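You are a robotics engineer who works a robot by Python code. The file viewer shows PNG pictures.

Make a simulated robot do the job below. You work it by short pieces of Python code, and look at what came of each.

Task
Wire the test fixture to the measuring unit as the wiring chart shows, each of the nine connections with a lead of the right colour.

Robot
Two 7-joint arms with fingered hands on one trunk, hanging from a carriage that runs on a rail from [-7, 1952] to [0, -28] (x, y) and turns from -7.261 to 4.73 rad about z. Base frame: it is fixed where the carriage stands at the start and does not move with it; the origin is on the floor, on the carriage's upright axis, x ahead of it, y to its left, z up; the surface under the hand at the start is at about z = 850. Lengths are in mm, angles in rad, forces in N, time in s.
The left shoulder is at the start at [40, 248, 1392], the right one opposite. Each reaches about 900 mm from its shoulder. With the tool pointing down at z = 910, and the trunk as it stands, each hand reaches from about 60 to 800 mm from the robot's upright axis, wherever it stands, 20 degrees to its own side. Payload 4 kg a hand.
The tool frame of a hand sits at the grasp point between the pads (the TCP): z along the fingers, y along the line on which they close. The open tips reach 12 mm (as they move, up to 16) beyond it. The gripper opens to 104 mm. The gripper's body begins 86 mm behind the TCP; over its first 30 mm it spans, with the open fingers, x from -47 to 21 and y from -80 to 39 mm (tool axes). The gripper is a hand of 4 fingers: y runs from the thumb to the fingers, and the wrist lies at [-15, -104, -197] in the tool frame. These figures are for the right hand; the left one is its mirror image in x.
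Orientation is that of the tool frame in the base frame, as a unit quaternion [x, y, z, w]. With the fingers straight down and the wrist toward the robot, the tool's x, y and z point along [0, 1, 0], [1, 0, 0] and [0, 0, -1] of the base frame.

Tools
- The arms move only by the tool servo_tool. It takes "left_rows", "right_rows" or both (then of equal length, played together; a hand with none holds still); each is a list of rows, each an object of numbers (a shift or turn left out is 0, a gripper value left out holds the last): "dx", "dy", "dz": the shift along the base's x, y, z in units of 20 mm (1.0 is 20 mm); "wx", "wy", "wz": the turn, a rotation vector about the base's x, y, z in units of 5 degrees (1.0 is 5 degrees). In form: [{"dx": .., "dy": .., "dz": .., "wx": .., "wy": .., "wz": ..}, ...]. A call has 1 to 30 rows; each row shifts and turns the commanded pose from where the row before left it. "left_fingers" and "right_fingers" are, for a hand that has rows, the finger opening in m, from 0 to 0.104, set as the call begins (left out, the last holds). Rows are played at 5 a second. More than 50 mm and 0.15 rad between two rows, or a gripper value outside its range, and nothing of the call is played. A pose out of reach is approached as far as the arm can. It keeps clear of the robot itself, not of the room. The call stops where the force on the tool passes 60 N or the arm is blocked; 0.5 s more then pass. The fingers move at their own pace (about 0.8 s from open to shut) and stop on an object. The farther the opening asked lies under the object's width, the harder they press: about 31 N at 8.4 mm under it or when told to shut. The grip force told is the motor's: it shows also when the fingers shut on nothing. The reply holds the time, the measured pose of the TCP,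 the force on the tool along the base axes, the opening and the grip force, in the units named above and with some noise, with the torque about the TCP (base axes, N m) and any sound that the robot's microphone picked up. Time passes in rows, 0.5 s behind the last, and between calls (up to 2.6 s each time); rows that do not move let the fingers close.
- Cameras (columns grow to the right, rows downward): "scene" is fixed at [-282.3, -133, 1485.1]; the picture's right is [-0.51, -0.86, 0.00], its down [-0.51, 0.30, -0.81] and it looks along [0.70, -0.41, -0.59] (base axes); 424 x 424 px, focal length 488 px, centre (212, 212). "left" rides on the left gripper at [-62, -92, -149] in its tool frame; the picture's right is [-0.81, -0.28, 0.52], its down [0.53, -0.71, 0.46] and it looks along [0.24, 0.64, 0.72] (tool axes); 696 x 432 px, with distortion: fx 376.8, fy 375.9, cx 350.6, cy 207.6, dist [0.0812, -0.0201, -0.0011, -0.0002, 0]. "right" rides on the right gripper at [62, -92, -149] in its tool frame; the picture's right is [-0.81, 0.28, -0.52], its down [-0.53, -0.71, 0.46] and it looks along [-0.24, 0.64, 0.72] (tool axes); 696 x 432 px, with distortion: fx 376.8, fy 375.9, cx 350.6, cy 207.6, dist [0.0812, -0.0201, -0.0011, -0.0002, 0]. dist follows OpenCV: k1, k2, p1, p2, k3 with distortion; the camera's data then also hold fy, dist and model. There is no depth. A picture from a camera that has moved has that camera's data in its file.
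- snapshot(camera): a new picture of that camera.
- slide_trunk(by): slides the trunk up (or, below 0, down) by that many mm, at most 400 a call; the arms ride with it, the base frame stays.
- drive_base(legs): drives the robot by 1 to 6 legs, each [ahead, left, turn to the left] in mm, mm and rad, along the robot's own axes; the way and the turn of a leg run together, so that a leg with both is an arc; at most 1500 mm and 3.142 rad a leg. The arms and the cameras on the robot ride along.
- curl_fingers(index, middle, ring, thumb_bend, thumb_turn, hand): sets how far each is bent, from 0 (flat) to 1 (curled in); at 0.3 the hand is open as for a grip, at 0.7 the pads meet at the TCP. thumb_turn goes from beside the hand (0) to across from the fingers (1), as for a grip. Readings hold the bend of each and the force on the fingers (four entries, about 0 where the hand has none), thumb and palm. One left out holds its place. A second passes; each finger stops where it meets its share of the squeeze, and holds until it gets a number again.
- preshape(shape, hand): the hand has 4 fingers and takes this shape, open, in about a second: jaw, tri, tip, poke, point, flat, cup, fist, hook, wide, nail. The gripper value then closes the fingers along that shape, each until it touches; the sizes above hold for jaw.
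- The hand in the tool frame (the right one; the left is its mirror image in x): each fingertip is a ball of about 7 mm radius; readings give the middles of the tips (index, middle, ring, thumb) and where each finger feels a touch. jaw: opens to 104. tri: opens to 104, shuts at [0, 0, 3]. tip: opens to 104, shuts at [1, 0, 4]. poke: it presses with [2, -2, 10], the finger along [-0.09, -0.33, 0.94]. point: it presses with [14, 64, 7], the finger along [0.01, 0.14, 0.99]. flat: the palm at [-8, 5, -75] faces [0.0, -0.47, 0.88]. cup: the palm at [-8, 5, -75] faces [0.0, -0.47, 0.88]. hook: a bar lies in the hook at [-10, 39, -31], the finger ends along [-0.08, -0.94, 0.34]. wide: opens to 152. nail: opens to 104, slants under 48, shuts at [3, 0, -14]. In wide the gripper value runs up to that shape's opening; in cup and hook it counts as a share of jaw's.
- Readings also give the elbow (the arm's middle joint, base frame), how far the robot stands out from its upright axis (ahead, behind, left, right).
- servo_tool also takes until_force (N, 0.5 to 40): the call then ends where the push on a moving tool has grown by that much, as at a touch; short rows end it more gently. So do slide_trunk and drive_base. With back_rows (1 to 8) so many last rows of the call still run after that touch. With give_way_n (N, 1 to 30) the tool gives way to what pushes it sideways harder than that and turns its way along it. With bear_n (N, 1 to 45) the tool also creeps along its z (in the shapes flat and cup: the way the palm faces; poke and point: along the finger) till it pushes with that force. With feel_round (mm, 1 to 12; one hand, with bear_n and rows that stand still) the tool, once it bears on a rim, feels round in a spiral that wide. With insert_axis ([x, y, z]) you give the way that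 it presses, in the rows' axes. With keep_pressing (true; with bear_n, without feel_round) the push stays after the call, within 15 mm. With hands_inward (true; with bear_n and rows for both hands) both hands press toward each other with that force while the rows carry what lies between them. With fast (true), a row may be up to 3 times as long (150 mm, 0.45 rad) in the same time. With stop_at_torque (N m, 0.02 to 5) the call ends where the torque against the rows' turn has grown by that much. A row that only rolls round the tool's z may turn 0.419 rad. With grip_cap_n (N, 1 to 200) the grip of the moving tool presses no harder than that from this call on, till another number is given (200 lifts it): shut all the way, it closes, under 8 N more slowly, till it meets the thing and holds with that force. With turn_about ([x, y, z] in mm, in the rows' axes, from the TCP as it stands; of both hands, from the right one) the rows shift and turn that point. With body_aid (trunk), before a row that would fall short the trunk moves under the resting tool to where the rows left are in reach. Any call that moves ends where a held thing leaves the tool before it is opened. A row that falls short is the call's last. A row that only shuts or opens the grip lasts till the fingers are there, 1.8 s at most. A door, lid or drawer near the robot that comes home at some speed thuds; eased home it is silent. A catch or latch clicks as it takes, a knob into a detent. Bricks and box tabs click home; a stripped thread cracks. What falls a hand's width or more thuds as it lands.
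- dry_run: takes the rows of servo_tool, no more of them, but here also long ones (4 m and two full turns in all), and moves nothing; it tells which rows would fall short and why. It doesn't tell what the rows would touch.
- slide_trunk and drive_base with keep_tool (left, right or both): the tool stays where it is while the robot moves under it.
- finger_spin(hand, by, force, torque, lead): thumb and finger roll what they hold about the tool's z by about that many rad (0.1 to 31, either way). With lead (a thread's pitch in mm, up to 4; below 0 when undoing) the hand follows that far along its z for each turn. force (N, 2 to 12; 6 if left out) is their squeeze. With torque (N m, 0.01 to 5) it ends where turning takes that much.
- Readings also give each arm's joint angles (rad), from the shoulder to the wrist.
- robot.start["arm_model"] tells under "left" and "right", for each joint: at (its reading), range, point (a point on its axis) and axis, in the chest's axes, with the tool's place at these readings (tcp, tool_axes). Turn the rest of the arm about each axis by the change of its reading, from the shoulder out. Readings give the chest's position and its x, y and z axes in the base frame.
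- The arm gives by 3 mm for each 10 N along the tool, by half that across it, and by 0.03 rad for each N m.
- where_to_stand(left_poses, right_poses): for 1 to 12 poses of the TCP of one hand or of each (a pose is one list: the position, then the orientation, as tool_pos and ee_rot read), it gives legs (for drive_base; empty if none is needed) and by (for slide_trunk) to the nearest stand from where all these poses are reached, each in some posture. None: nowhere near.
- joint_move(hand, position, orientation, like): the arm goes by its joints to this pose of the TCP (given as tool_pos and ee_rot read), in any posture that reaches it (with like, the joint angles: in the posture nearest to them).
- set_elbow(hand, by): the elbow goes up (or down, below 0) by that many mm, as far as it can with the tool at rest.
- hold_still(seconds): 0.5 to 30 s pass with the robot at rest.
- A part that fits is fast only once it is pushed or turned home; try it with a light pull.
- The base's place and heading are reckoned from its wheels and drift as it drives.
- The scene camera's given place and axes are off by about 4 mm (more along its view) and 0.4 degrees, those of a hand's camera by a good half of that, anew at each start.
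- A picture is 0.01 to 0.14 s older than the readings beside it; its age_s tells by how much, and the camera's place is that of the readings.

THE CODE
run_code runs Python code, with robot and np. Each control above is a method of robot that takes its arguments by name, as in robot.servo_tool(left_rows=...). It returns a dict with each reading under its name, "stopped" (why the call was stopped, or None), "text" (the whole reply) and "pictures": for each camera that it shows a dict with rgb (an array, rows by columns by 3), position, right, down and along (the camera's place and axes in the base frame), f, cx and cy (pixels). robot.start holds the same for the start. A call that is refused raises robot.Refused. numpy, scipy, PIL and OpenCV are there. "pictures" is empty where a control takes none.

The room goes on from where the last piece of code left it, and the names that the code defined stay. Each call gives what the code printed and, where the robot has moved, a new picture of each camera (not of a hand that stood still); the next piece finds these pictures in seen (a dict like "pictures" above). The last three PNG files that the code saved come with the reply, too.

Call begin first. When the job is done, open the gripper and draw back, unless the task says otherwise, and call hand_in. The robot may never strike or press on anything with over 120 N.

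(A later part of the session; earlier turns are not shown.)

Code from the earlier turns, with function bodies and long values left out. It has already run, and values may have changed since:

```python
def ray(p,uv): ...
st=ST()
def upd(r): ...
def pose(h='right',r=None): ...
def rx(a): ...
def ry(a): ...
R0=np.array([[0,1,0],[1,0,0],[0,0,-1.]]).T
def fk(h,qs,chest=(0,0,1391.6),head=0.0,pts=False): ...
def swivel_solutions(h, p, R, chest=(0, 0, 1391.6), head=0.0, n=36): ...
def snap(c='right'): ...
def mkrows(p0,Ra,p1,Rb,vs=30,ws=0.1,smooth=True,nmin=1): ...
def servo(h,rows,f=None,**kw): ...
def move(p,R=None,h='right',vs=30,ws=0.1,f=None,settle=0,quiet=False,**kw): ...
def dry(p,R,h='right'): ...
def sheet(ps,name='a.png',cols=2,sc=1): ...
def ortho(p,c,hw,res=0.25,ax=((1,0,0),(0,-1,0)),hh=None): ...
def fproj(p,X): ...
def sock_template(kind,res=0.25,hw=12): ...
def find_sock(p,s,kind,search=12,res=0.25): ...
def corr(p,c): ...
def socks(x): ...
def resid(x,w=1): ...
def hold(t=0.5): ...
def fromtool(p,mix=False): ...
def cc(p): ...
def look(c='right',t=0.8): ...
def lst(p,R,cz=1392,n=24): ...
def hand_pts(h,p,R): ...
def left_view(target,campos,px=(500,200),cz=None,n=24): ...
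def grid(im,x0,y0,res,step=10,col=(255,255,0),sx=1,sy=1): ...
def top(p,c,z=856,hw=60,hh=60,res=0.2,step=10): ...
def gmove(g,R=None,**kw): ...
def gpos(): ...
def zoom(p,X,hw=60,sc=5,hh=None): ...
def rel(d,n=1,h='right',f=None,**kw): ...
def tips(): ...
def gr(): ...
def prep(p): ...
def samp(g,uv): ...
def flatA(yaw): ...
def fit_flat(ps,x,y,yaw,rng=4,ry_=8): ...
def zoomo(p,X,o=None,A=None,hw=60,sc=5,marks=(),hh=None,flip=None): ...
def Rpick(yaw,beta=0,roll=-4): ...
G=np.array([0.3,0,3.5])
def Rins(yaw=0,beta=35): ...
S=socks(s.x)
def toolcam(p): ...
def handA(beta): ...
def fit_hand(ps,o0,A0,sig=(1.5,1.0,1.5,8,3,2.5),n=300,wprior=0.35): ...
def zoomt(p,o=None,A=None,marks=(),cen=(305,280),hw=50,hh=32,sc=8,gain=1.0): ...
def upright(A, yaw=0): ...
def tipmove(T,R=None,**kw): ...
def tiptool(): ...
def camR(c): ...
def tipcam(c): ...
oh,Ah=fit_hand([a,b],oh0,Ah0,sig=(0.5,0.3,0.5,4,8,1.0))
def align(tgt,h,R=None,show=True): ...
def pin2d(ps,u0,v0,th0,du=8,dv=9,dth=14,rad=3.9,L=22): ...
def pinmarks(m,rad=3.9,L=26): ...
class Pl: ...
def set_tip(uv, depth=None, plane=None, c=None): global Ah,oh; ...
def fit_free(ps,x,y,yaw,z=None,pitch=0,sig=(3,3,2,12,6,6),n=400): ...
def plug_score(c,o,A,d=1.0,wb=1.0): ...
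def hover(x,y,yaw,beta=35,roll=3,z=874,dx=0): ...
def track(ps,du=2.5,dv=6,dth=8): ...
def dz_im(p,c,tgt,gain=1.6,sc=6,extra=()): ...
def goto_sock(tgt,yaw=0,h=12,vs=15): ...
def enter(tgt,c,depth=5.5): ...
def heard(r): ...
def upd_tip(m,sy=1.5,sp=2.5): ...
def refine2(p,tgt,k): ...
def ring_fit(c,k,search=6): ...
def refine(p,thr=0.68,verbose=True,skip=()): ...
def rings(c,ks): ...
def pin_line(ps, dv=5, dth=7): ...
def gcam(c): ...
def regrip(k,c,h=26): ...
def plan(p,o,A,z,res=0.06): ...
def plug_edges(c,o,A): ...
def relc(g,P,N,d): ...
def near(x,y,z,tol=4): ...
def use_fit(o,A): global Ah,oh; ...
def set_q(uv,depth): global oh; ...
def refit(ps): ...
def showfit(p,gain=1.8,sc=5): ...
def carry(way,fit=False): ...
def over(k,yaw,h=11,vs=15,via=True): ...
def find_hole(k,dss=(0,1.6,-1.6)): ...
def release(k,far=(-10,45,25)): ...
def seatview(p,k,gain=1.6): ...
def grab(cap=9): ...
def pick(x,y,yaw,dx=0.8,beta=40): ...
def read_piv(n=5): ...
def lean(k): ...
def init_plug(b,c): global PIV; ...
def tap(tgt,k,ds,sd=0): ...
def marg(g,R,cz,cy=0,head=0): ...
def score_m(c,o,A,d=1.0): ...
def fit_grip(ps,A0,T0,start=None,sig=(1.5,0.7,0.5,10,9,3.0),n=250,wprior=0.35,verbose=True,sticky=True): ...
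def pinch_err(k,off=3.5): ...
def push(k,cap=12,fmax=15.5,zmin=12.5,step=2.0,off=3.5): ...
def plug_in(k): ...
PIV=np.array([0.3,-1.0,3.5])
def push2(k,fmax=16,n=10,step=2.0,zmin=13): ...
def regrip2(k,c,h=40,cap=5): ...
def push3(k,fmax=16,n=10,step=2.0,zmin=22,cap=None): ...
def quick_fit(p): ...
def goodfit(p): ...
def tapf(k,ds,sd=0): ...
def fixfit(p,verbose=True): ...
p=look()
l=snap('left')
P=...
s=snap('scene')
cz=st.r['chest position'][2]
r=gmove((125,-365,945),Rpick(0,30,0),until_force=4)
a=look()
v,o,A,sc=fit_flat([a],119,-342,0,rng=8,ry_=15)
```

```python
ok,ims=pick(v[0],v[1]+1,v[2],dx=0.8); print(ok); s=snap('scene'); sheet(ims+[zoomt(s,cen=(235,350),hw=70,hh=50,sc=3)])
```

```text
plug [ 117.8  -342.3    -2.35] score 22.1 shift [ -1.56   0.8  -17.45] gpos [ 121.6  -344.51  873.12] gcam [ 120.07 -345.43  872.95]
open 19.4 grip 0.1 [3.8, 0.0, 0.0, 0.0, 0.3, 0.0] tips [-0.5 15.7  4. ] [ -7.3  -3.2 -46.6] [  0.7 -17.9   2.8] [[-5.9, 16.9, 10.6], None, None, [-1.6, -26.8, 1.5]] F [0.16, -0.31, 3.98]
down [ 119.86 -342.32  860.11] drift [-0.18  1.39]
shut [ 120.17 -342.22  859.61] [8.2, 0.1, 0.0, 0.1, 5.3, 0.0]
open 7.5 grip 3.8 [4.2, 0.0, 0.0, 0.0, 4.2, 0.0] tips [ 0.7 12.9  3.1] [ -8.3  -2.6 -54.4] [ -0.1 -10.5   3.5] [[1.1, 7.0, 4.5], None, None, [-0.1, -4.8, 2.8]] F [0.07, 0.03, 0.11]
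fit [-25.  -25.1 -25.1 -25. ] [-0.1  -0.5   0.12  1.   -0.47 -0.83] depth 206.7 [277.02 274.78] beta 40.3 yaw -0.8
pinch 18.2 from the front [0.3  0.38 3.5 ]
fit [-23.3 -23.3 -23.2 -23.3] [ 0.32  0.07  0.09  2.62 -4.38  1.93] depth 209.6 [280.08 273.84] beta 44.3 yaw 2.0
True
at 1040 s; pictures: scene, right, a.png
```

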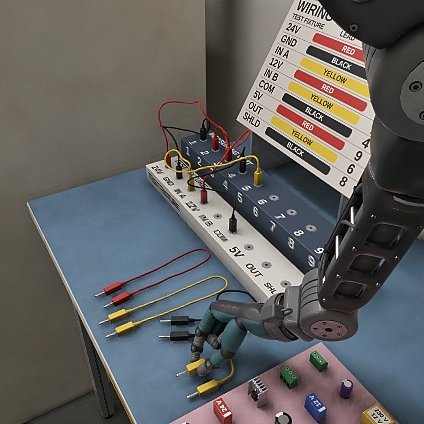

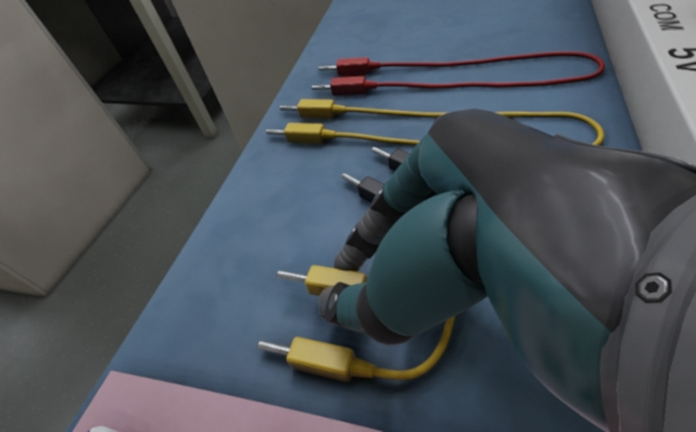

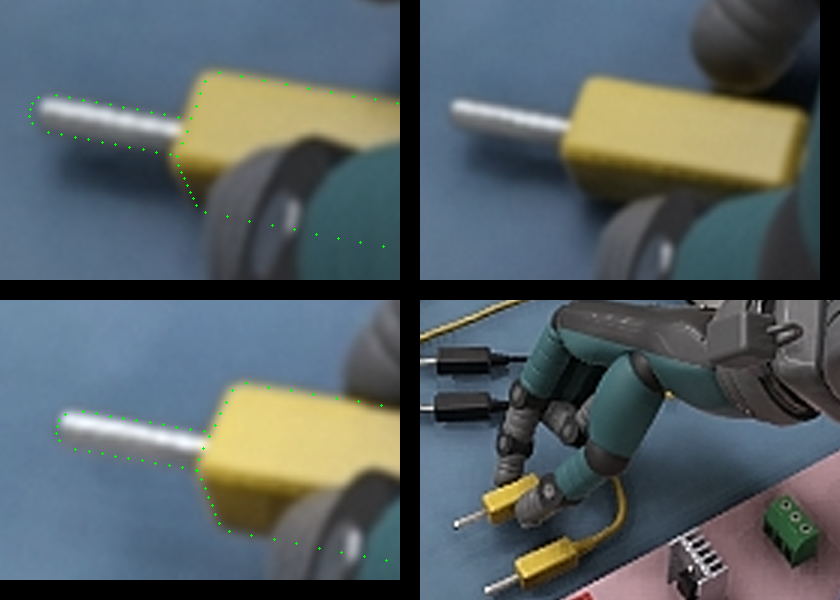

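```python
p=carry([((140,-365,905),rx(15)@R0),((215,-400,950),rx(-20)@R0),((228,-470,965),Rins(0,40))])
c,ob=refine(p); s=snap('scene')
sheet([showfit(p,1.2),zoomt(s,cen=(235,340),hw=90,hh=70,sc=4)])
```

```text
open 7.5 grip 3.9 [4.1, 0.0, 0.0, 0.0, 4.1, 0.1] tips [ 2.2 11.1  4.5] [ -8.3  -2.6 -54.4] [ -0.1 -10.5   3.5] [[0.0, 7.1, 4.2], None, None, [0.1, -5.0, 2.7]] F [0.26, -0.07, -0.17]
fit [-30.5 -31.  -31.  -30.9] [ 1.37 -0.02  0.1  -0.06 -2.08  2.41] depth 209.2 [277.47 271.53] beta 42.0 yaw 2.5
socks [4, 6, 7, 8, 16] [1. 1. 1. 1. 1.] x [-0.56  0.43  0.14  0.85 -0.11  0.53] res [0.08 0.1  0.12 0.05 0.11]
at 1048 s; pictures: scene, right, a.png
```

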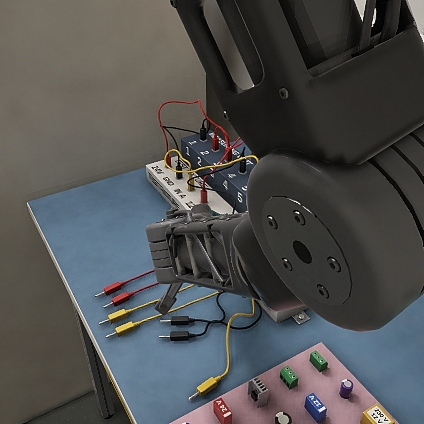

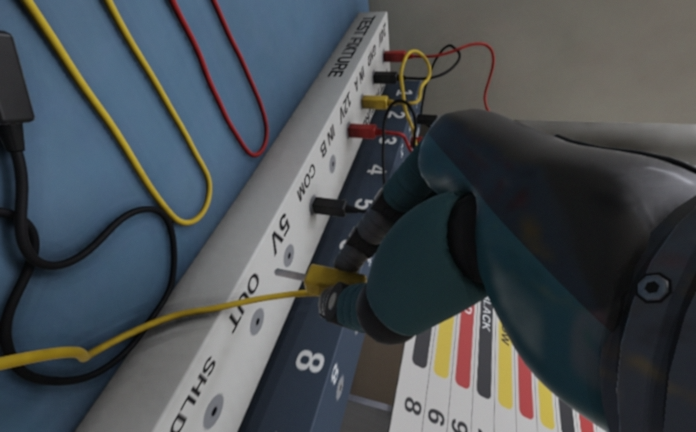

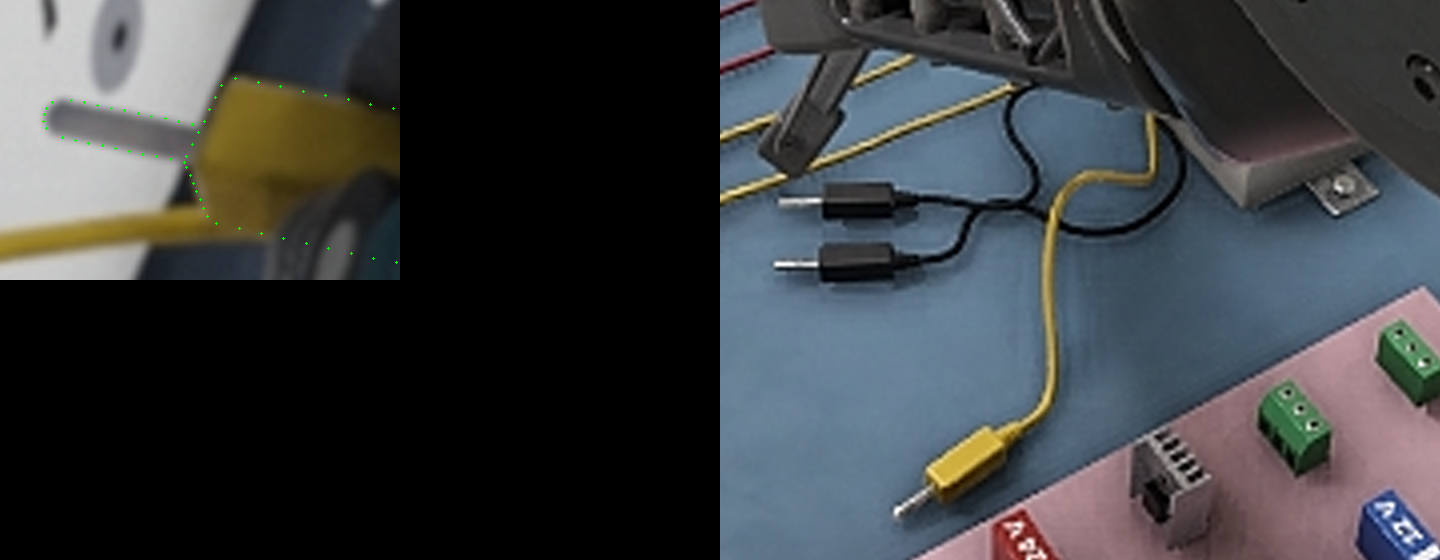

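```python
print(Pl.depth)
r=tipmove(S[7]+[0,0,24],upright(Ah,0),vs=12,quiet=True,until_force=3); Pl.iyaw=0
p=look(t=1.0); refit([p]); a=showfit(p,1.4); print(Pl.depth)
r=tipmove(S[7]+[0,0,11],upright(Ah,0),vs=6,quiet=True,until_force=3)
ok,ims=tapf(7,np.clip(Pl.depth-204.0,-1,3.5)); print(ok); sheet([a]+ims,cols=3)
```

```text
206.77393426929785
fit [-31.7 -31.6 -31.7 -31.7] [ 0.17 -0.35  0.1   1.22 -0.12 -2.33] depth 206.2 [275.98 275.73] beta 40.0 yaw -2.3
203.787651521634
   e along 1.4 side -0.1 z 12.2 [4, 6, 7, 8, 16]
   e along -1.0 side -0.4 z 3.7 [4, 6, 7, 8, 16]
   e along -0.3 side 0.1 z 2.8 [4, 6, 7, 8, 16]
 tap ds -0.2 -> along 0.9 side -0.2 z -5.5 [0.21, -0.12, -0.15]
True
at 1062 s; pictures: scene, right, a.png
```

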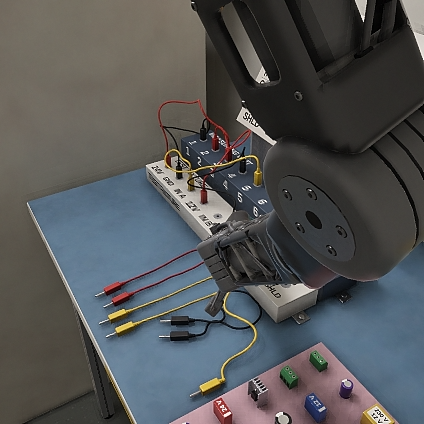

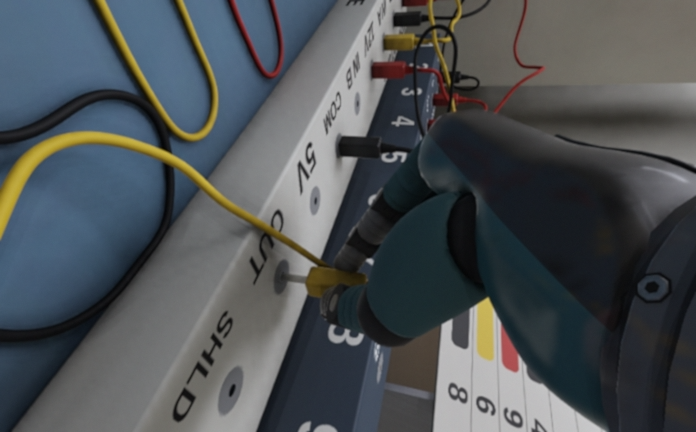

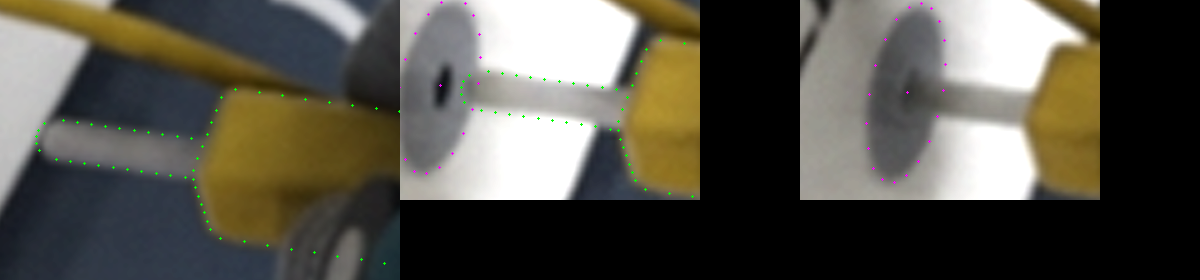

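```python
ok,ims=push(7); print(ok); sheet(ims,cols=3,sc=1.3)
```

```text
push True (1,-1,31):1.1 (1,0,29):2.6 (1,-0,27):2.9 (1,-0,24):2.5 (1,0,23):3.7 (1,1,22):7.7 (1,0,21):8.8 (1,0,19):10.5 (1,0,18):12.1 (0,1,17):12.6 (0,1,13):8.0['heard: snap'] seat 11.4
open 8.0 grip 12.6 [12.7, 0.0, 0.1, 0.1, 12.9, 0.0] tips [ 2.2 11.1  4.5] [ -8.4  -3.  -59.1] [-4.7 -9.8  1.5] [[-0.4, 6.4, 3.4], None, None, [-4.3, -5.2, 2.2]] F [-0.35, 2.65, 11.45]
True
at 1075 s; pictures: scene, right, a.png
```

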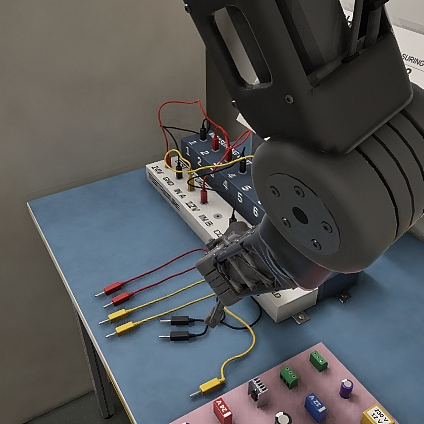

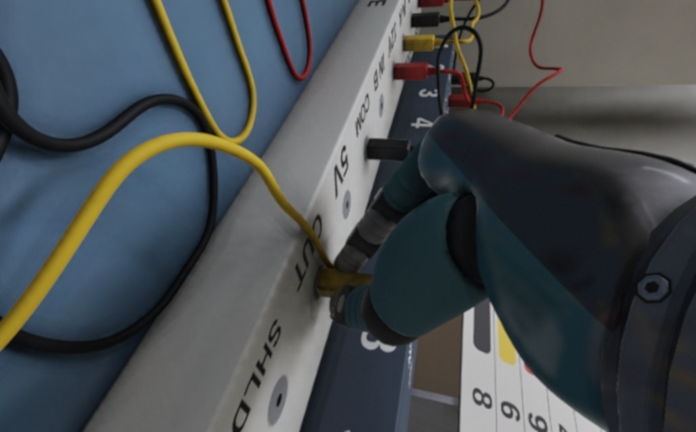

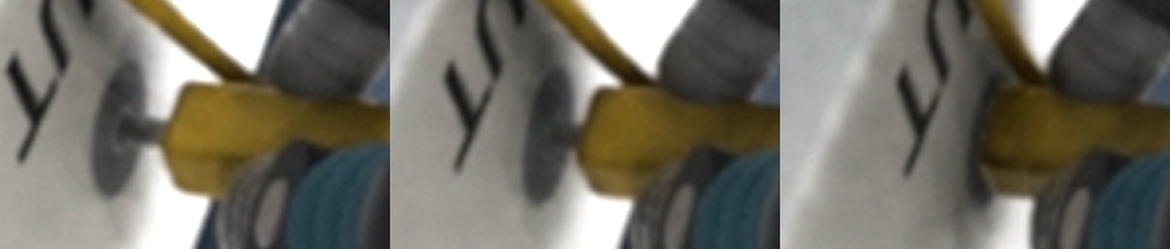

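```python
r=rel((0,0,3),2)
p=release(7,far=(0,45,40)); a=seatview(p,7)
r=gmove((200,-400,1010),rx(-15)@R0,quiet=True,until_force=4)
r=gmove((110,-360,960),Rpick(0,30,0),f=0.019,quiet=True,until_force=4); b=look(); s=snap('scene')
v,o,A,sc=fit_flat([b],89,-341,0,rng=8,ry_=20); print(v,sc)
sheet([a,top(b,(110,-370),hw=90,hh=80,res=0.33),zoomt(s,cen=(235,350),hw=80,hh=60,sc=4)],cols=3)
```

```text
[  87.16 -343.46   -1.1 ] 28.817751160240494
at 1093 s; pictures: scene, right, a.png
```

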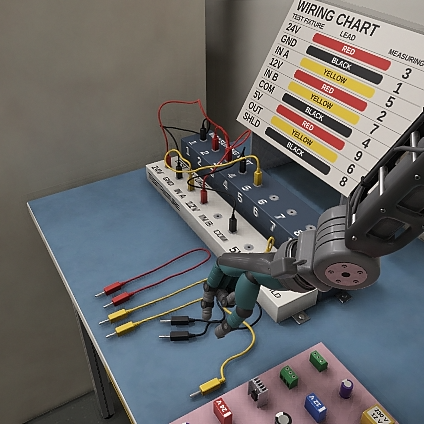

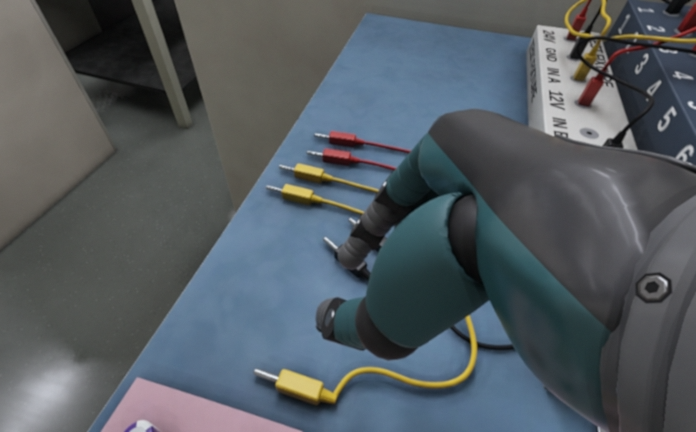

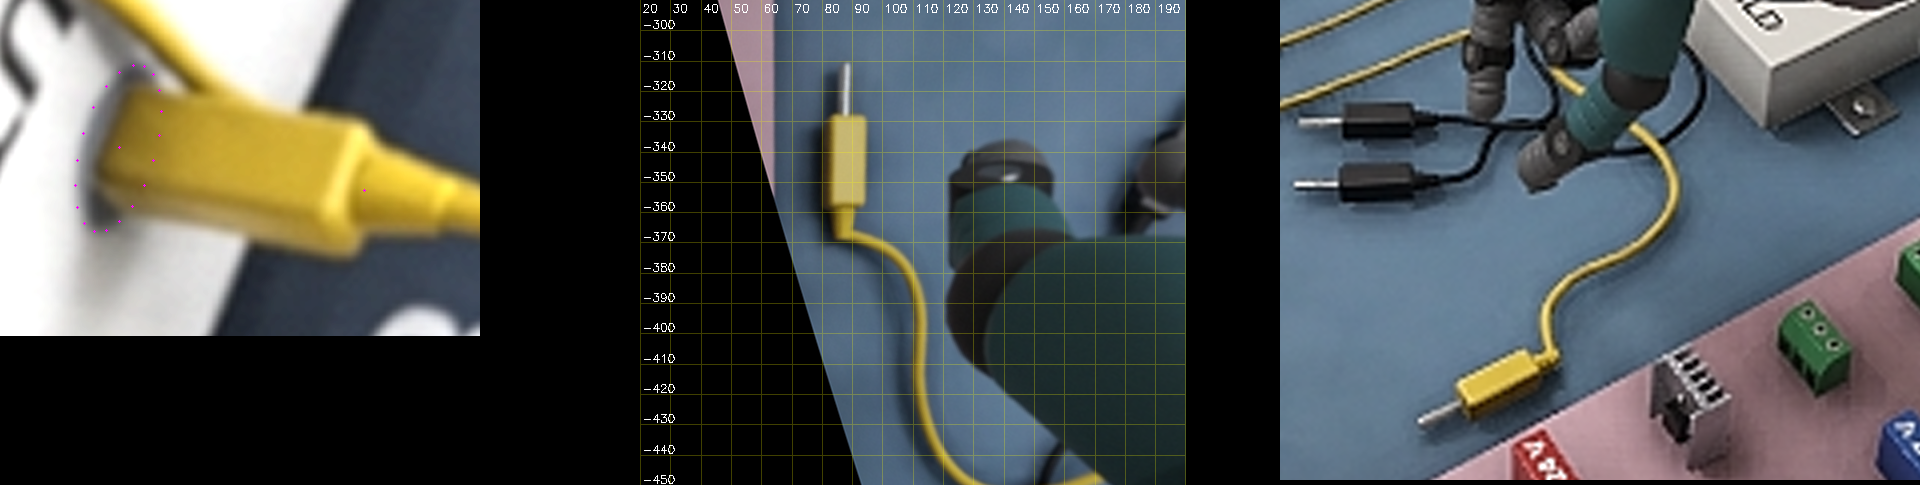

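```python
def tri2(c1,u1,c2,u2):
    A=np.zeros((3,3)); B=np.zeros(3)
    for c,u in ((c1,u1),(c2,u2)):
        d=ray(c,[u])[0]; d=d/np.linalg.norm(d); M=np.eye(3)-np.outer(d,d); A+=M; B+=M@c['position']
    return np.linalg.solve(A,B)
cs=cc(s); cb=cc(b); tp,tR=pose()
Rp=Rpick(0,40,3)
for nm,u1,u2 in [('knuckle',(245,312.5),(390,333)),('ip',(225,326),(333,315)),('base',(247,287),(465,235))]:
    X=tri2(cs,u1,cb,u2); Xt=tR.T@(X-tp); print(nm,X,Xt,'at pick',np.array([87,-346,860])+Rp@(Xt-G))
def onz(c,u,z):
    d=ray(c,[u])[0]; return c['position']+d*(z-c['position'][2])/d[2]
s2=seen['scene']
sheet([zoomt(s,cen=(250,395),hw=50,hh=30,sc=11,gain=1.3)],cols=1)
```

```text
knuckle [  71.39 -389.8  1002.69] [ -2.77 -37.5  -47.69] at pick [  51.5  -381.26  899.15]
ip [  82.78 -366.48  978.79] [  5.43 -26.23 -15.29] at pick [  61.74 -354.15  879.04]
base [  92.03 -404.02 1030.04] [ -1.5  -16.71 -78.39] at pick [  73.54 -400.02  922.37]
at 1093 s; pictures: a.png
```

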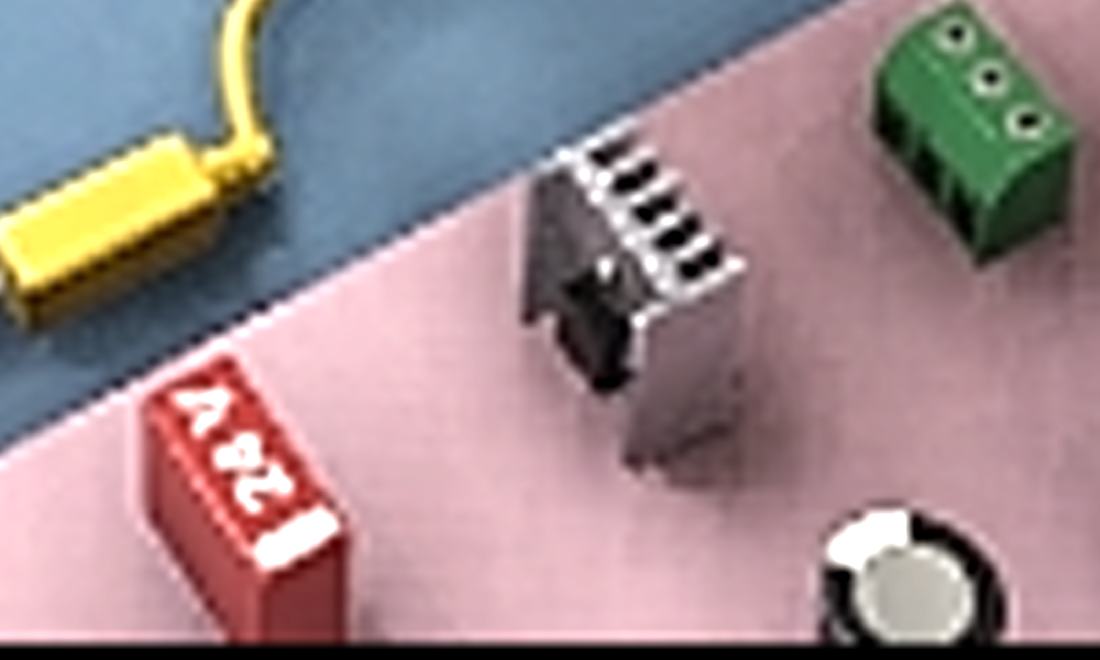

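```python
r=servo('right',[{}]*4,0.002,grip_cap_n=5); gr()
T=np.array(st.r['right_fingertips']); ti=T[0]
Rd=ry(14)@rx(18)@R0
def idx_move(P,R,**kw): return move(np.array(P,float)-R@ti,R,**kw)
r=idx_move((89.5,-345,900),Rd,until_force=3)
r=idx_move((89.5,-345,877),Rd,vs=8,until_force=2)
b=look(); s=snap('scene'); v,o,A,sc=fit_flat([b],88,-343,-1,rng=4,ry_=8); pc,Rc=camR(cc(b)); print(v,sc,'index by cam',pc+Rc@ti,'by arm',pose()[0]+pose()[1]@ti)
sheet([zoomo(b,o,o,A,hw=60,hh=40,sc=5),zoomt(s,cen=(225,370),hw=60,hh=40,sc=5)])
```

```text
open 0.1 grip 5.2 [0.0, 0.0, 0.0, 0.0, 0.0, 0.0] tips [2.7 3.2 3.8] [ -9.4  -3.9 -55.4] [ 0.2 -6.7  2.7] None F [0.0, -0.16, -0.02]
right at [  87.5 -348.7  906.5] err [0.43 0.04 3.03] 0.14 deg F [-0.7, -1.0, -1.2] q [-0.81  0.88 -0.41  1.57  0.02 -0.01  1.1 ] el [-98.0, -490.6, 1428.6]
right at [  88.  -348.1  876.2] err [ 0.93  0.64 -4.27] 0.21 deg F [0.4, 0.1, 0.5] q [-0.71  0.83 -0.49  1.45  0.01  0.03  1.09] el [-87.5, -478.5, 1408.9]
[  87.47 -344.5     0.27] 16.559520294247783 index by cam [  90.11 -345.6   872.64] by arm [  90.43 -344.16  872.82]
Traceback (most recent call last):
  File "code141", line 8, in <module>
    sheet([zoomo(b,o,o,A,hw=60,hh=40,sc=5),zoomt(s,cen=(225,370),hw=60,hh=40,sc=5)])
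           ~~~~~^^^^^^^^^^^^^^^^^^^^^^^^^^
  File "code31", line 50, in zoomo
    c=cc(p); im=np.ascontiguousarray(zoom(p,X,hw,sc,hh)); u,v=fproj(c,X)[0]; T=lambda e:(e-[u-hw,v-hh])*sc
  File "code13", line 3, in cc
    def cc(p): return corr(p,st.cal[p['cam']])
                      ~~~~^^^^^^^^^^^^^^^^^^^^
  File "code10", line 23, in corr
    R=Rc(p); U,_,Vt=np.linalg.svd(R); R=U@Vt
TypeError: 'numpy.ndarray' object is not callable
at 1101 s; pictures: scene, right
```

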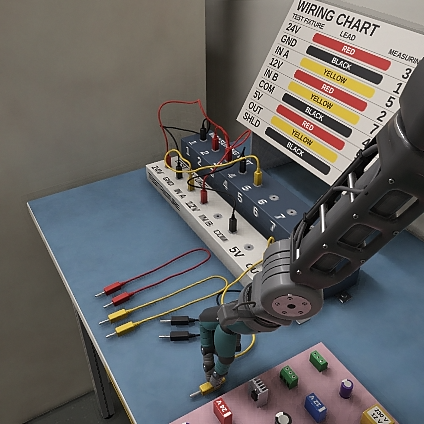

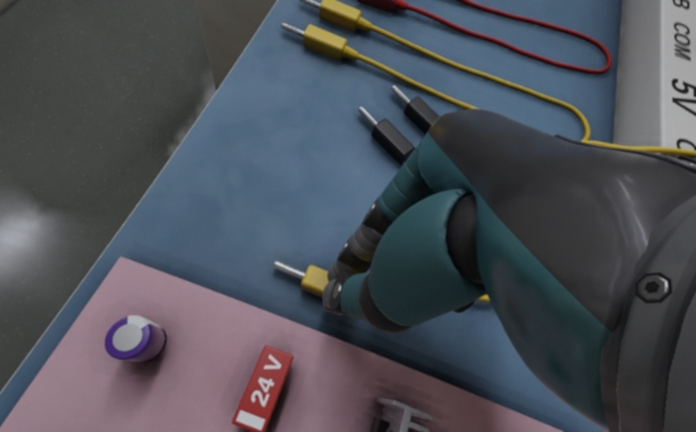

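```python
def Rc(p): return np.array([p['right'],p['down'],p['along']],float).T
r=rel((-2,0.5,0),2)
r=servo('right',[{}]*10,bear_n=2.5,insert_axis=[0,0,-1]); gr(); print(pose()[0]+pose()[1]@ti)
a=snap()
r=rel((20,0,0),10,bear_n=2.5,insert_axis=[0,0,-1]); gr(); print(pose()[0]+pose()[1]@ti)
b=snap(); s=snap('scene')
sheet([zoomt(a,cen=(320,285),hw=60,hh=40,sc=4),zoomt(b,cen=(320,285),hw=60,hh=40,sc=4),zoomt(s,cen=(225,370),hw=60,hh=40,sc=4)],cols=3)
```

```text
open 0.1 grip 4.5 [0.0, 0.0, 0.0, 0.0, 0.0, 0.1] tips [2.2 2.4 3.5] [ -8.8  -3.8 -51.9] [-0.4 -7.8  2.6] None F [0.04, -0.14, 1.31]
[  89.63 -343.66  870.52]
open 0.1 grip 4.9 [0.1, 0.1, 0.1, 0.0, 0.1, 0.0] tips [2.2 2.4 3.5] [ -9.5  -4.2 -46.7] [-1.1 -9.2  4. ] None F [0.2, -0.1, -0.3]
[ 107.72 -344.96  869.52]
at 1107 s; pictures: scene, right, a.png
```

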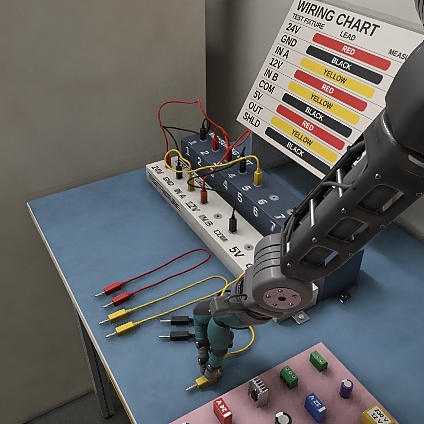

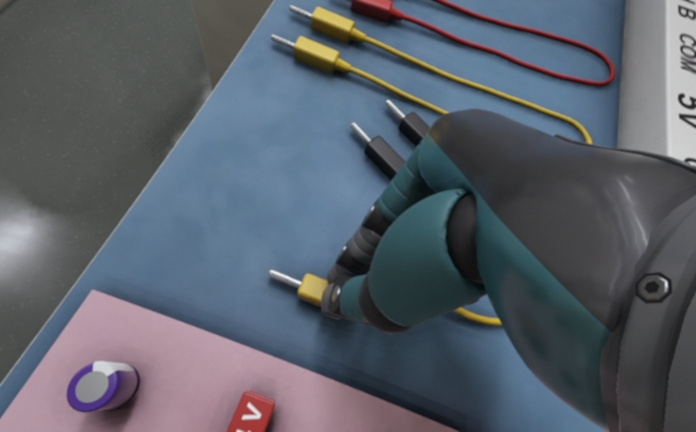

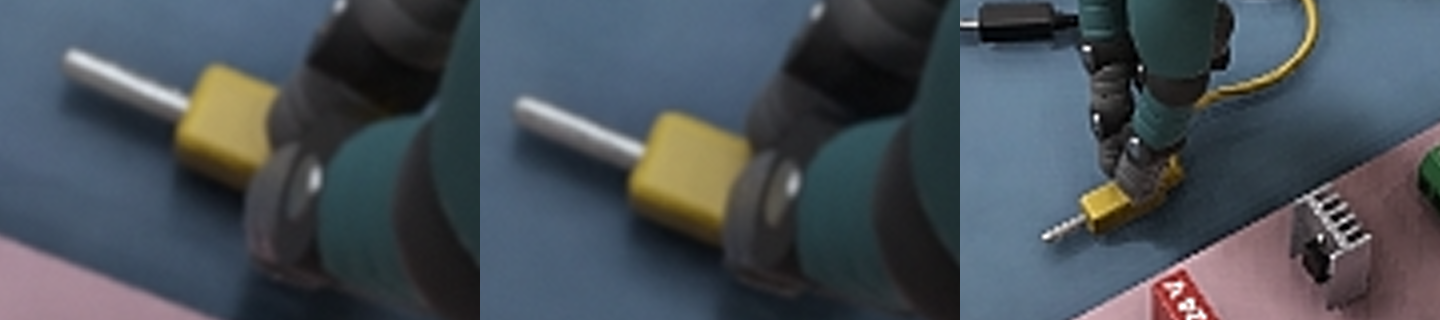

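```python
r=rel((0,0,-4),4,until_force=2.0); r=hold(0.5); gr(); print(pose()[0]+pose()[1]@ti)
r=rel((26,0,0),10); r=hold(0.5); gr(); print(pose()[0]+pose()[1]@ti)
a=snap()
r=rel((0,0,25),4); r=servo('right',[{}]*3,0.019)
r=gmove((122,-360,925),Rpick(0,32,3),quiet=True)
b=look(); v,o,A,sc=fit_flat([b],122,-343,0,rng=14,ry_=25); print(v,sc)
sheet([zoomt(a,cen=(320,285),hw=60,hh=40,sc=4),zoomo(b,o,o,A,hw=60,hh=40,sc=4),top(b,(120,-360),hw=70,hh=60,res=0.33)],cols=3)
```

```text
STOPPED: stopped in row 4 (right hand): the force on the tool changed by as much as was asked; the commanded pose now lies on the row's line, as far along as the tool got
open 0.1 grip 3.6 [0.1, 0.0, 0.1, 0.0, 0.1, 0.2] tips [2.2 2.4 3.5] [ -9.5  -4.2 -46.7] [-1.1 -9.2  4. ] None F [-0.22, 0.07, 1.35]
[ 108.42 -344.06  868.32]
open 0.1 grip 3.0 [0.0, 0.1, 0.0, 0.0, 0.0, 0.0] tips [2.2 2.4 3.5] [ -9.2  -2.3 -54.3] [-0.8 -8.   4.1] None F [-0.42, -0.79, 1.37]
[ 133.42 -343.06  867.42]
[ 124.63 -344.93   -1.32] 23.826032850710085
at 1120 s; pictures: scene, right, a.png
```

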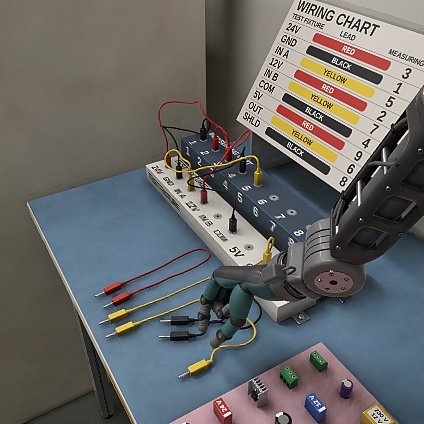

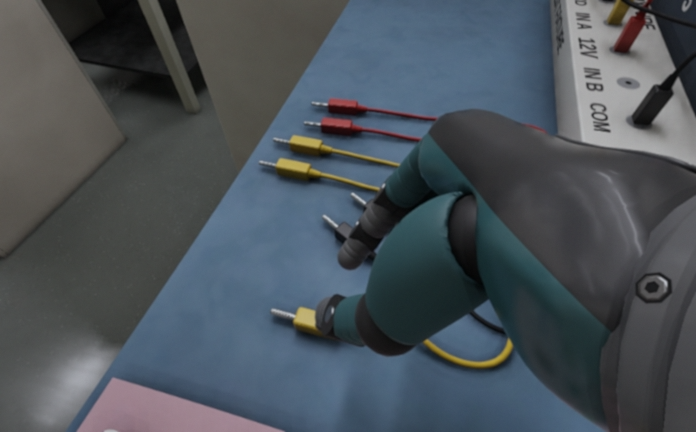

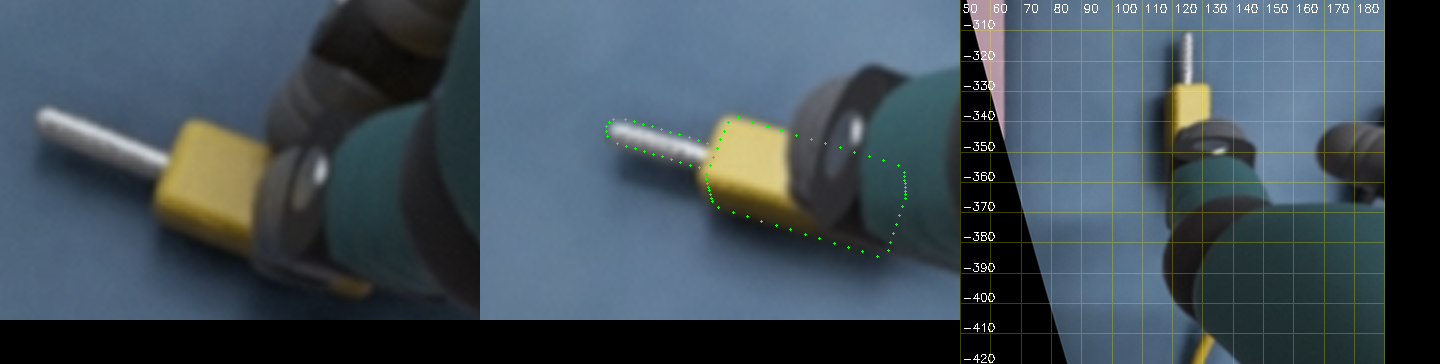

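```python
ok,ims=pick(v[0],v[1]+1,v[2],dx=0.8); print(ok)
if ok:
    p=carry([((145,-365,905),rx(15)@R0),((230,-400,960),rx(-20)@R0),((310,-470,1015),Rins(10,40))])
    l=snap('left'); ims=[ims[2],showfit(p,1.2),zoomt({'rgb':l['rgb'][::-1,::-1].copy()},cen=(230,320),hw=160,hh=110,sc=2.4)]
sheet(ims,cols=3)
```

```text
plug [ 125.78 -346.06    0.18] score 19.3 shift [ -0.41   0.54 -19.06] gpos [ 125.83 -346.23  875.61] gcam [ 127.   -348.89  874.56]
open 18.1 grip 0.2 [4.8, 0.1, 0.0, 0.0, 0.1, 0.0] tips [ 0.5 16.3  4. ] [ -9.2  -4.8 -47.2] [ -0.8 -17.2   3.3] [[-4.6, 16.8, 10.7], None, None, None] F [0.23, 0.11, 2.79]
down [ 124.88 -346.51  860.22] drift [-0.54 -0.82]
shut [ 125.69 -346.41  859.42] [9.9, 0.0, 0.0, 0.0, 5.5, 0.0]
open 6.4 grip 4.0 [4.1, 0.1, 0.2, 0.0, 4.2, 0.0] tips [ 0.5 11.7  4.9] [ -8.   -3.1 -54.7] [  0.  -10.7   3. ] [[1.0, 6.7, 4.7], None, None, [-0.6, -4.8, 3.1]] F [-0.15, -0.03, -0.17]
fit [-23. -23. -23. -23.] [ 0.07  0.02  0.06  2.31 -0.44 -0.51] depth 207.0 [277.07 274.35] beta 40.7 yaw -0.6
pinch 18.4 from the front [0.3  0.13 3.5 ]
fit [-23.1 -23.  -19.8 -19.8] [ 0.84  0.36 -0.07 -0.   -4.36  0.01] depth 209.4 [277.95 275.74] beta 44.6 yaw -0.1
True
open 2.0 grip 3.9 [5.5, 0.0, 0.0, 0.0, 5.5, 0.0] tips [1.7 9.7 5.2] [ -8.   -3.1 -54.7] [  0.8 -12.    4. ] [[0.5, 6.3, 5.8], None, None, [-0.3, -5.8, 3.8]] F [-0.04, 0.36, -0.02]
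fit [-30.  -30.6 -29.5 -28.7] [ 1.21 -0.63  0.08 -1.44  0.   -1.47] depth 206.7 [273.85 275.73] beta 40.2 yaw -1.6
at 1141 s; pictures: scene, right
```

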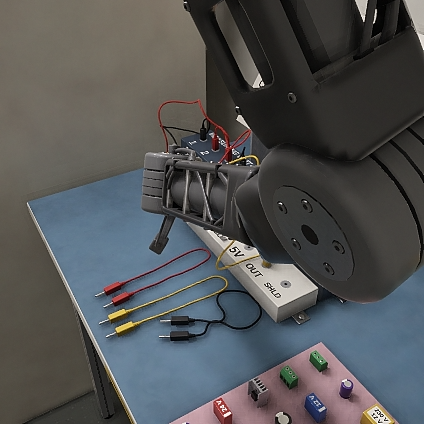

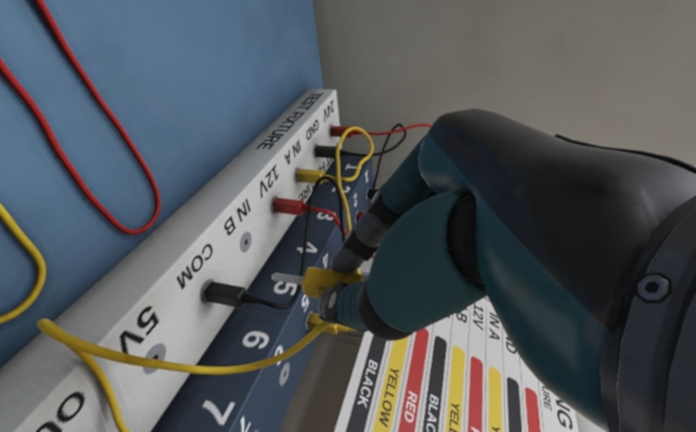

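```python
a=showfit(p,1.3)
r=tipmove((315,-570,985),upright(Ah,10),vs=10,quiet=True,until_force=2.5)
p,c=over(14,10); b=showfit(p,1.4); print(Pl.depth)
sheet([a,b])
```

```text
right at [ 343.5 -633.9  986.1] err [ 1.56 -2.66 -2.17] 0.33 deg F [0.1, 0.0, -0.5] q [-0.43  0.43  0.26  1.33 -0.9  -0.2   0.5 ] el [-56.1, -388.0, 1317.5]
open 2.0 grip 3.5 [5.5, 0.0, 0.1, 0.0, 5.4, 0.0] tips [1.7 9.7 5.2] [ -8.   -3.1 -54.7] [  0.8 -12.    4. ] [[1.8, 6.9, 4.3], None, None, [0.0, -6.1, 3.8]] F [-0.11, -0.03, -0.11]
socks [4, 14, 15] [1.   1.   0.87] x [ 0.44 -0.4  -0.76  1.33 -0.27 -0.26] res [0.09 0.14 0.07]
fit [-23.1 -23.1 -22.9 -23.1] [ 1.58 -0.66  0.23  0.71 -0.7  -1.24] depth 207.4 [273.69 276.12] beta 40.9 yaw -1.3
tip-target [ 2.3  -1.61  9.63] tilt 0.4
205.0023980467214
at 1151 s; pictures: scene, right, a.png
```

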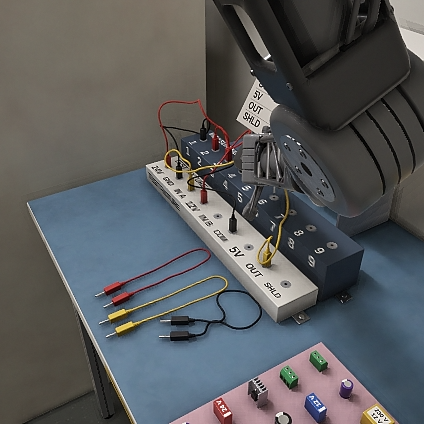

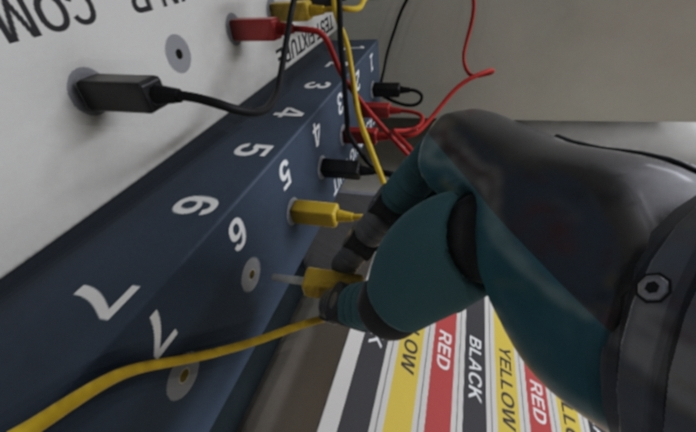

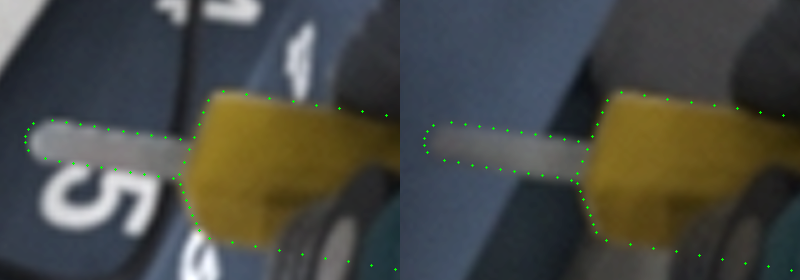

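```python
ok,ims=tapf(14,0.7); print(ok)
if ok:
    ok,im2=push(14); ims+=im2
sheet(ims,cols=3)
```

```text
e along 2.0 side 0.7 z 9.6 [4, 14, 15]
   e along -0.4 side -0.2 z 2.7 [4, 14, 15]
 tap ds 0.7 -> along 1.6 side 0.0 z -5.2 [0.34, 0.2, 0.21]
True
push False (-0,-0,33):0.6 (1,-0,31):2.6 (0,1,30):3.1 (-0,0,28):3.1 (1,0,27):4.8 (2,-0,26):7.3 (1,1,24):9.3 (0,1,23):10.8 (0,1,21):13.3
open 0.0 grip 11.9 [13.6, 0.0, 0.0, 0.0, 15.7, 0.0] tips [4.  9.3 4.8] [ -8.4  -3.2 -58.7] [-5.5 -9.6  2.8] [[3.0, 6.4, 5.5], None, None, [-5.0, -5.4, 2.2]] F [-1.95, 3.54, 13.26]
at 1167 s; pictures: scene, right, a.png
```

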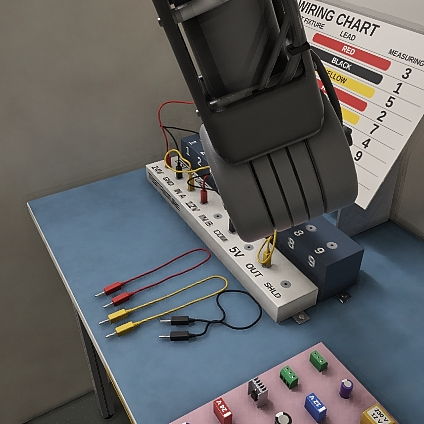

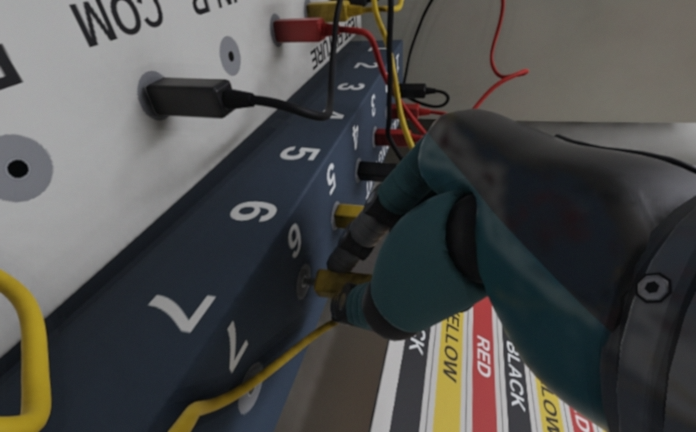

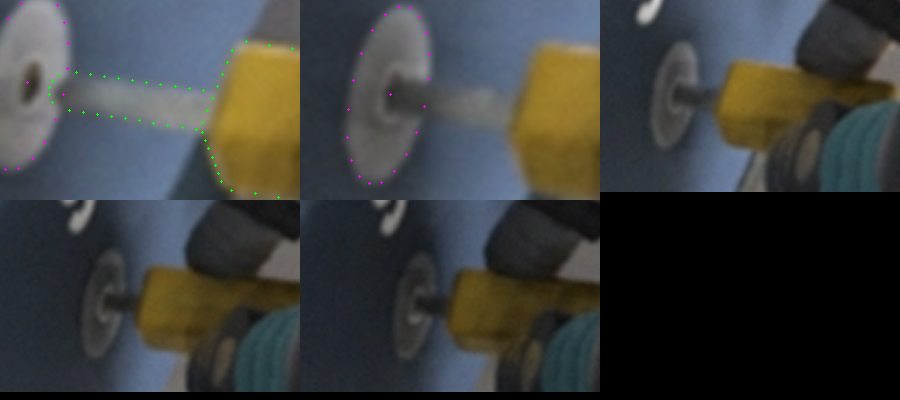

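```python
def letgo(k):
    global PIV
    r=rel((0,0,6),2)
    r=servo('right',[{}]*3,0.024,grip_cap_n=5)
    r=rel((0,0,14),3,until_force=4)
    R=pose()[1]
    r=rel(-R[:,2]*[1,1,0]*16,3,until_force=4)
    PIV=np.array([0.3,-1.0,3.5])
    p=look(); c,ob=refine(p); print(gcam(c)-S[k])
    u=fproj(c,S[k]+[0,0,22])[0]
    return p,c,zoomt(p,gain=1.8,cen=u,hw=55,hh=35,sc=9,marks=np.r_[rings(c,[k]),fproj(c,[S[k]+[0,0,z] for z in range(0,56,5)])])
p,c,im=letgo(14); sheet([im],cols=1)
```

```text
socks [4, 14, 15] [1.   0.93 0.77] x [ 0.16 -1.2  -1.61  1.64  0.75  1.86] res [0.06 0.33 0.26]
[-4.16 13.56 35.53]
at 1175 s; pictures: scene, right, a.png
```

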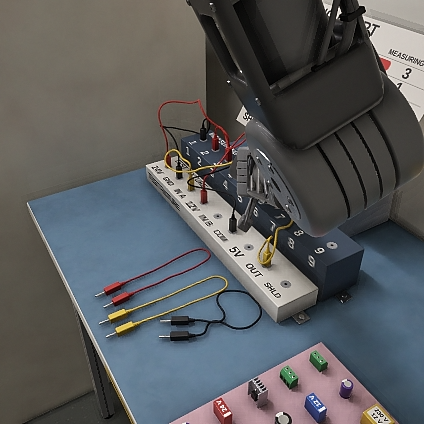

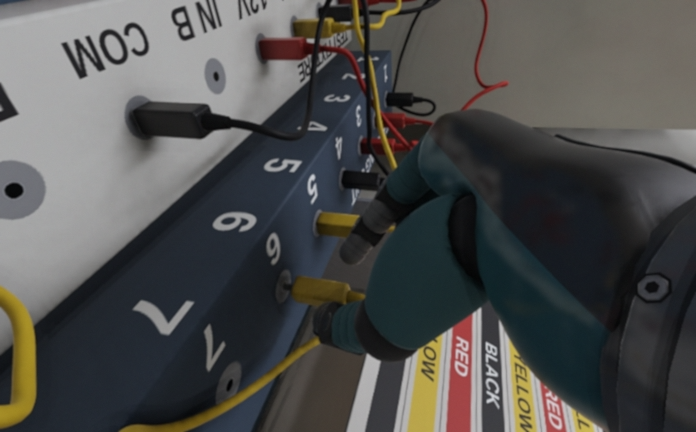

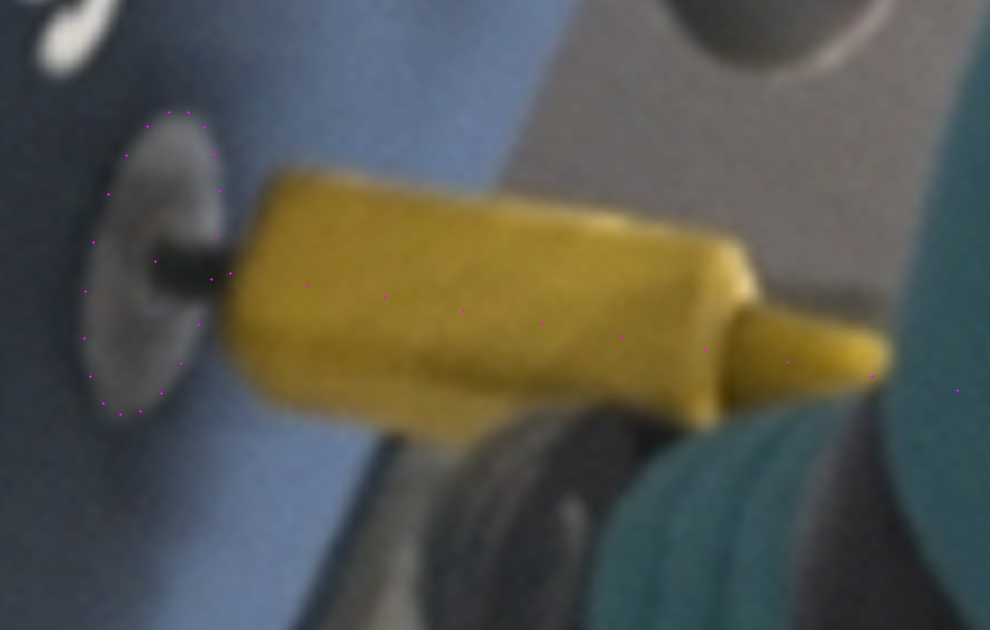

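```python
a,b=regrip2(14,c,h=42)
ok,ims=push3(14,n=9,cap=7,fmax=17,zmin=25); sheet([zoomt(b,gain=1.8,cen=(315,278),sc=4)]+ims,cols=3)
```

```text
regrip off [-2.24 10.48 -0.17] [4, 14, 15]
 regrip off [ 0.64  0.54 -0.36] [-0.18, -0.28, -0.04]
open 0.2 grip 4.9 [7.9, 0.0, 0.0, 0.0, 4.9, 0.1] tips [1.1 4.2 3.6] [ -8.9  -3.  -56.4] [  0.3 -11.3   3.8] [[3.1, 2.5, 7.1], None, None, [1.7, -5.9, 5.6]] F [0.17, 0.42, 1.71]
push3 True 
(0,2,43): F [0.53 1.35 5.32] tips [1.7 4.2 3.7] [  0.3 -11.3   3.8] ff [12.   6.8] 
(1,3,42): F [0.44 1.78 8.4 ] tips [1.7 4.2 3.7] [ -1.1 -10.6   3.9] ff [13.9  7.3] 
(1,2,42): F [0.7  1.81 9.31] tips [1.7 4.2 3.7] [ -1.1 -10.6   3.9] ff [14.8  7.3] 
(2,2,41): F [-0.09  2.29 12.06] tips [1.7 4.2 3.7] [ -1.1 -10.6   3.9] ff [16.5  8.5] 
(1,4,37): F [0.83 1.96 8.78] tips [2.6 2.2 3.2] [ -2.3 -11.9   4.8] ff [13.6  7.8]['heard: snap'] seat 11.4
open 0.2 grip 4.7 [15.3, 0.0, 0.0, 0.0, 8.0, 0.0] tips [2.3 3.2 3.7] [ -8.9  -2.9 -54.9] [ -2.3 -11.1   4.1] [[2.8, -0.3, 6.9], None, None, [-1.5, -7.0, 5.9]] F [-0.03, 3.8, 11.38]
at 1189 s; pictures: scene, right, a.png
```

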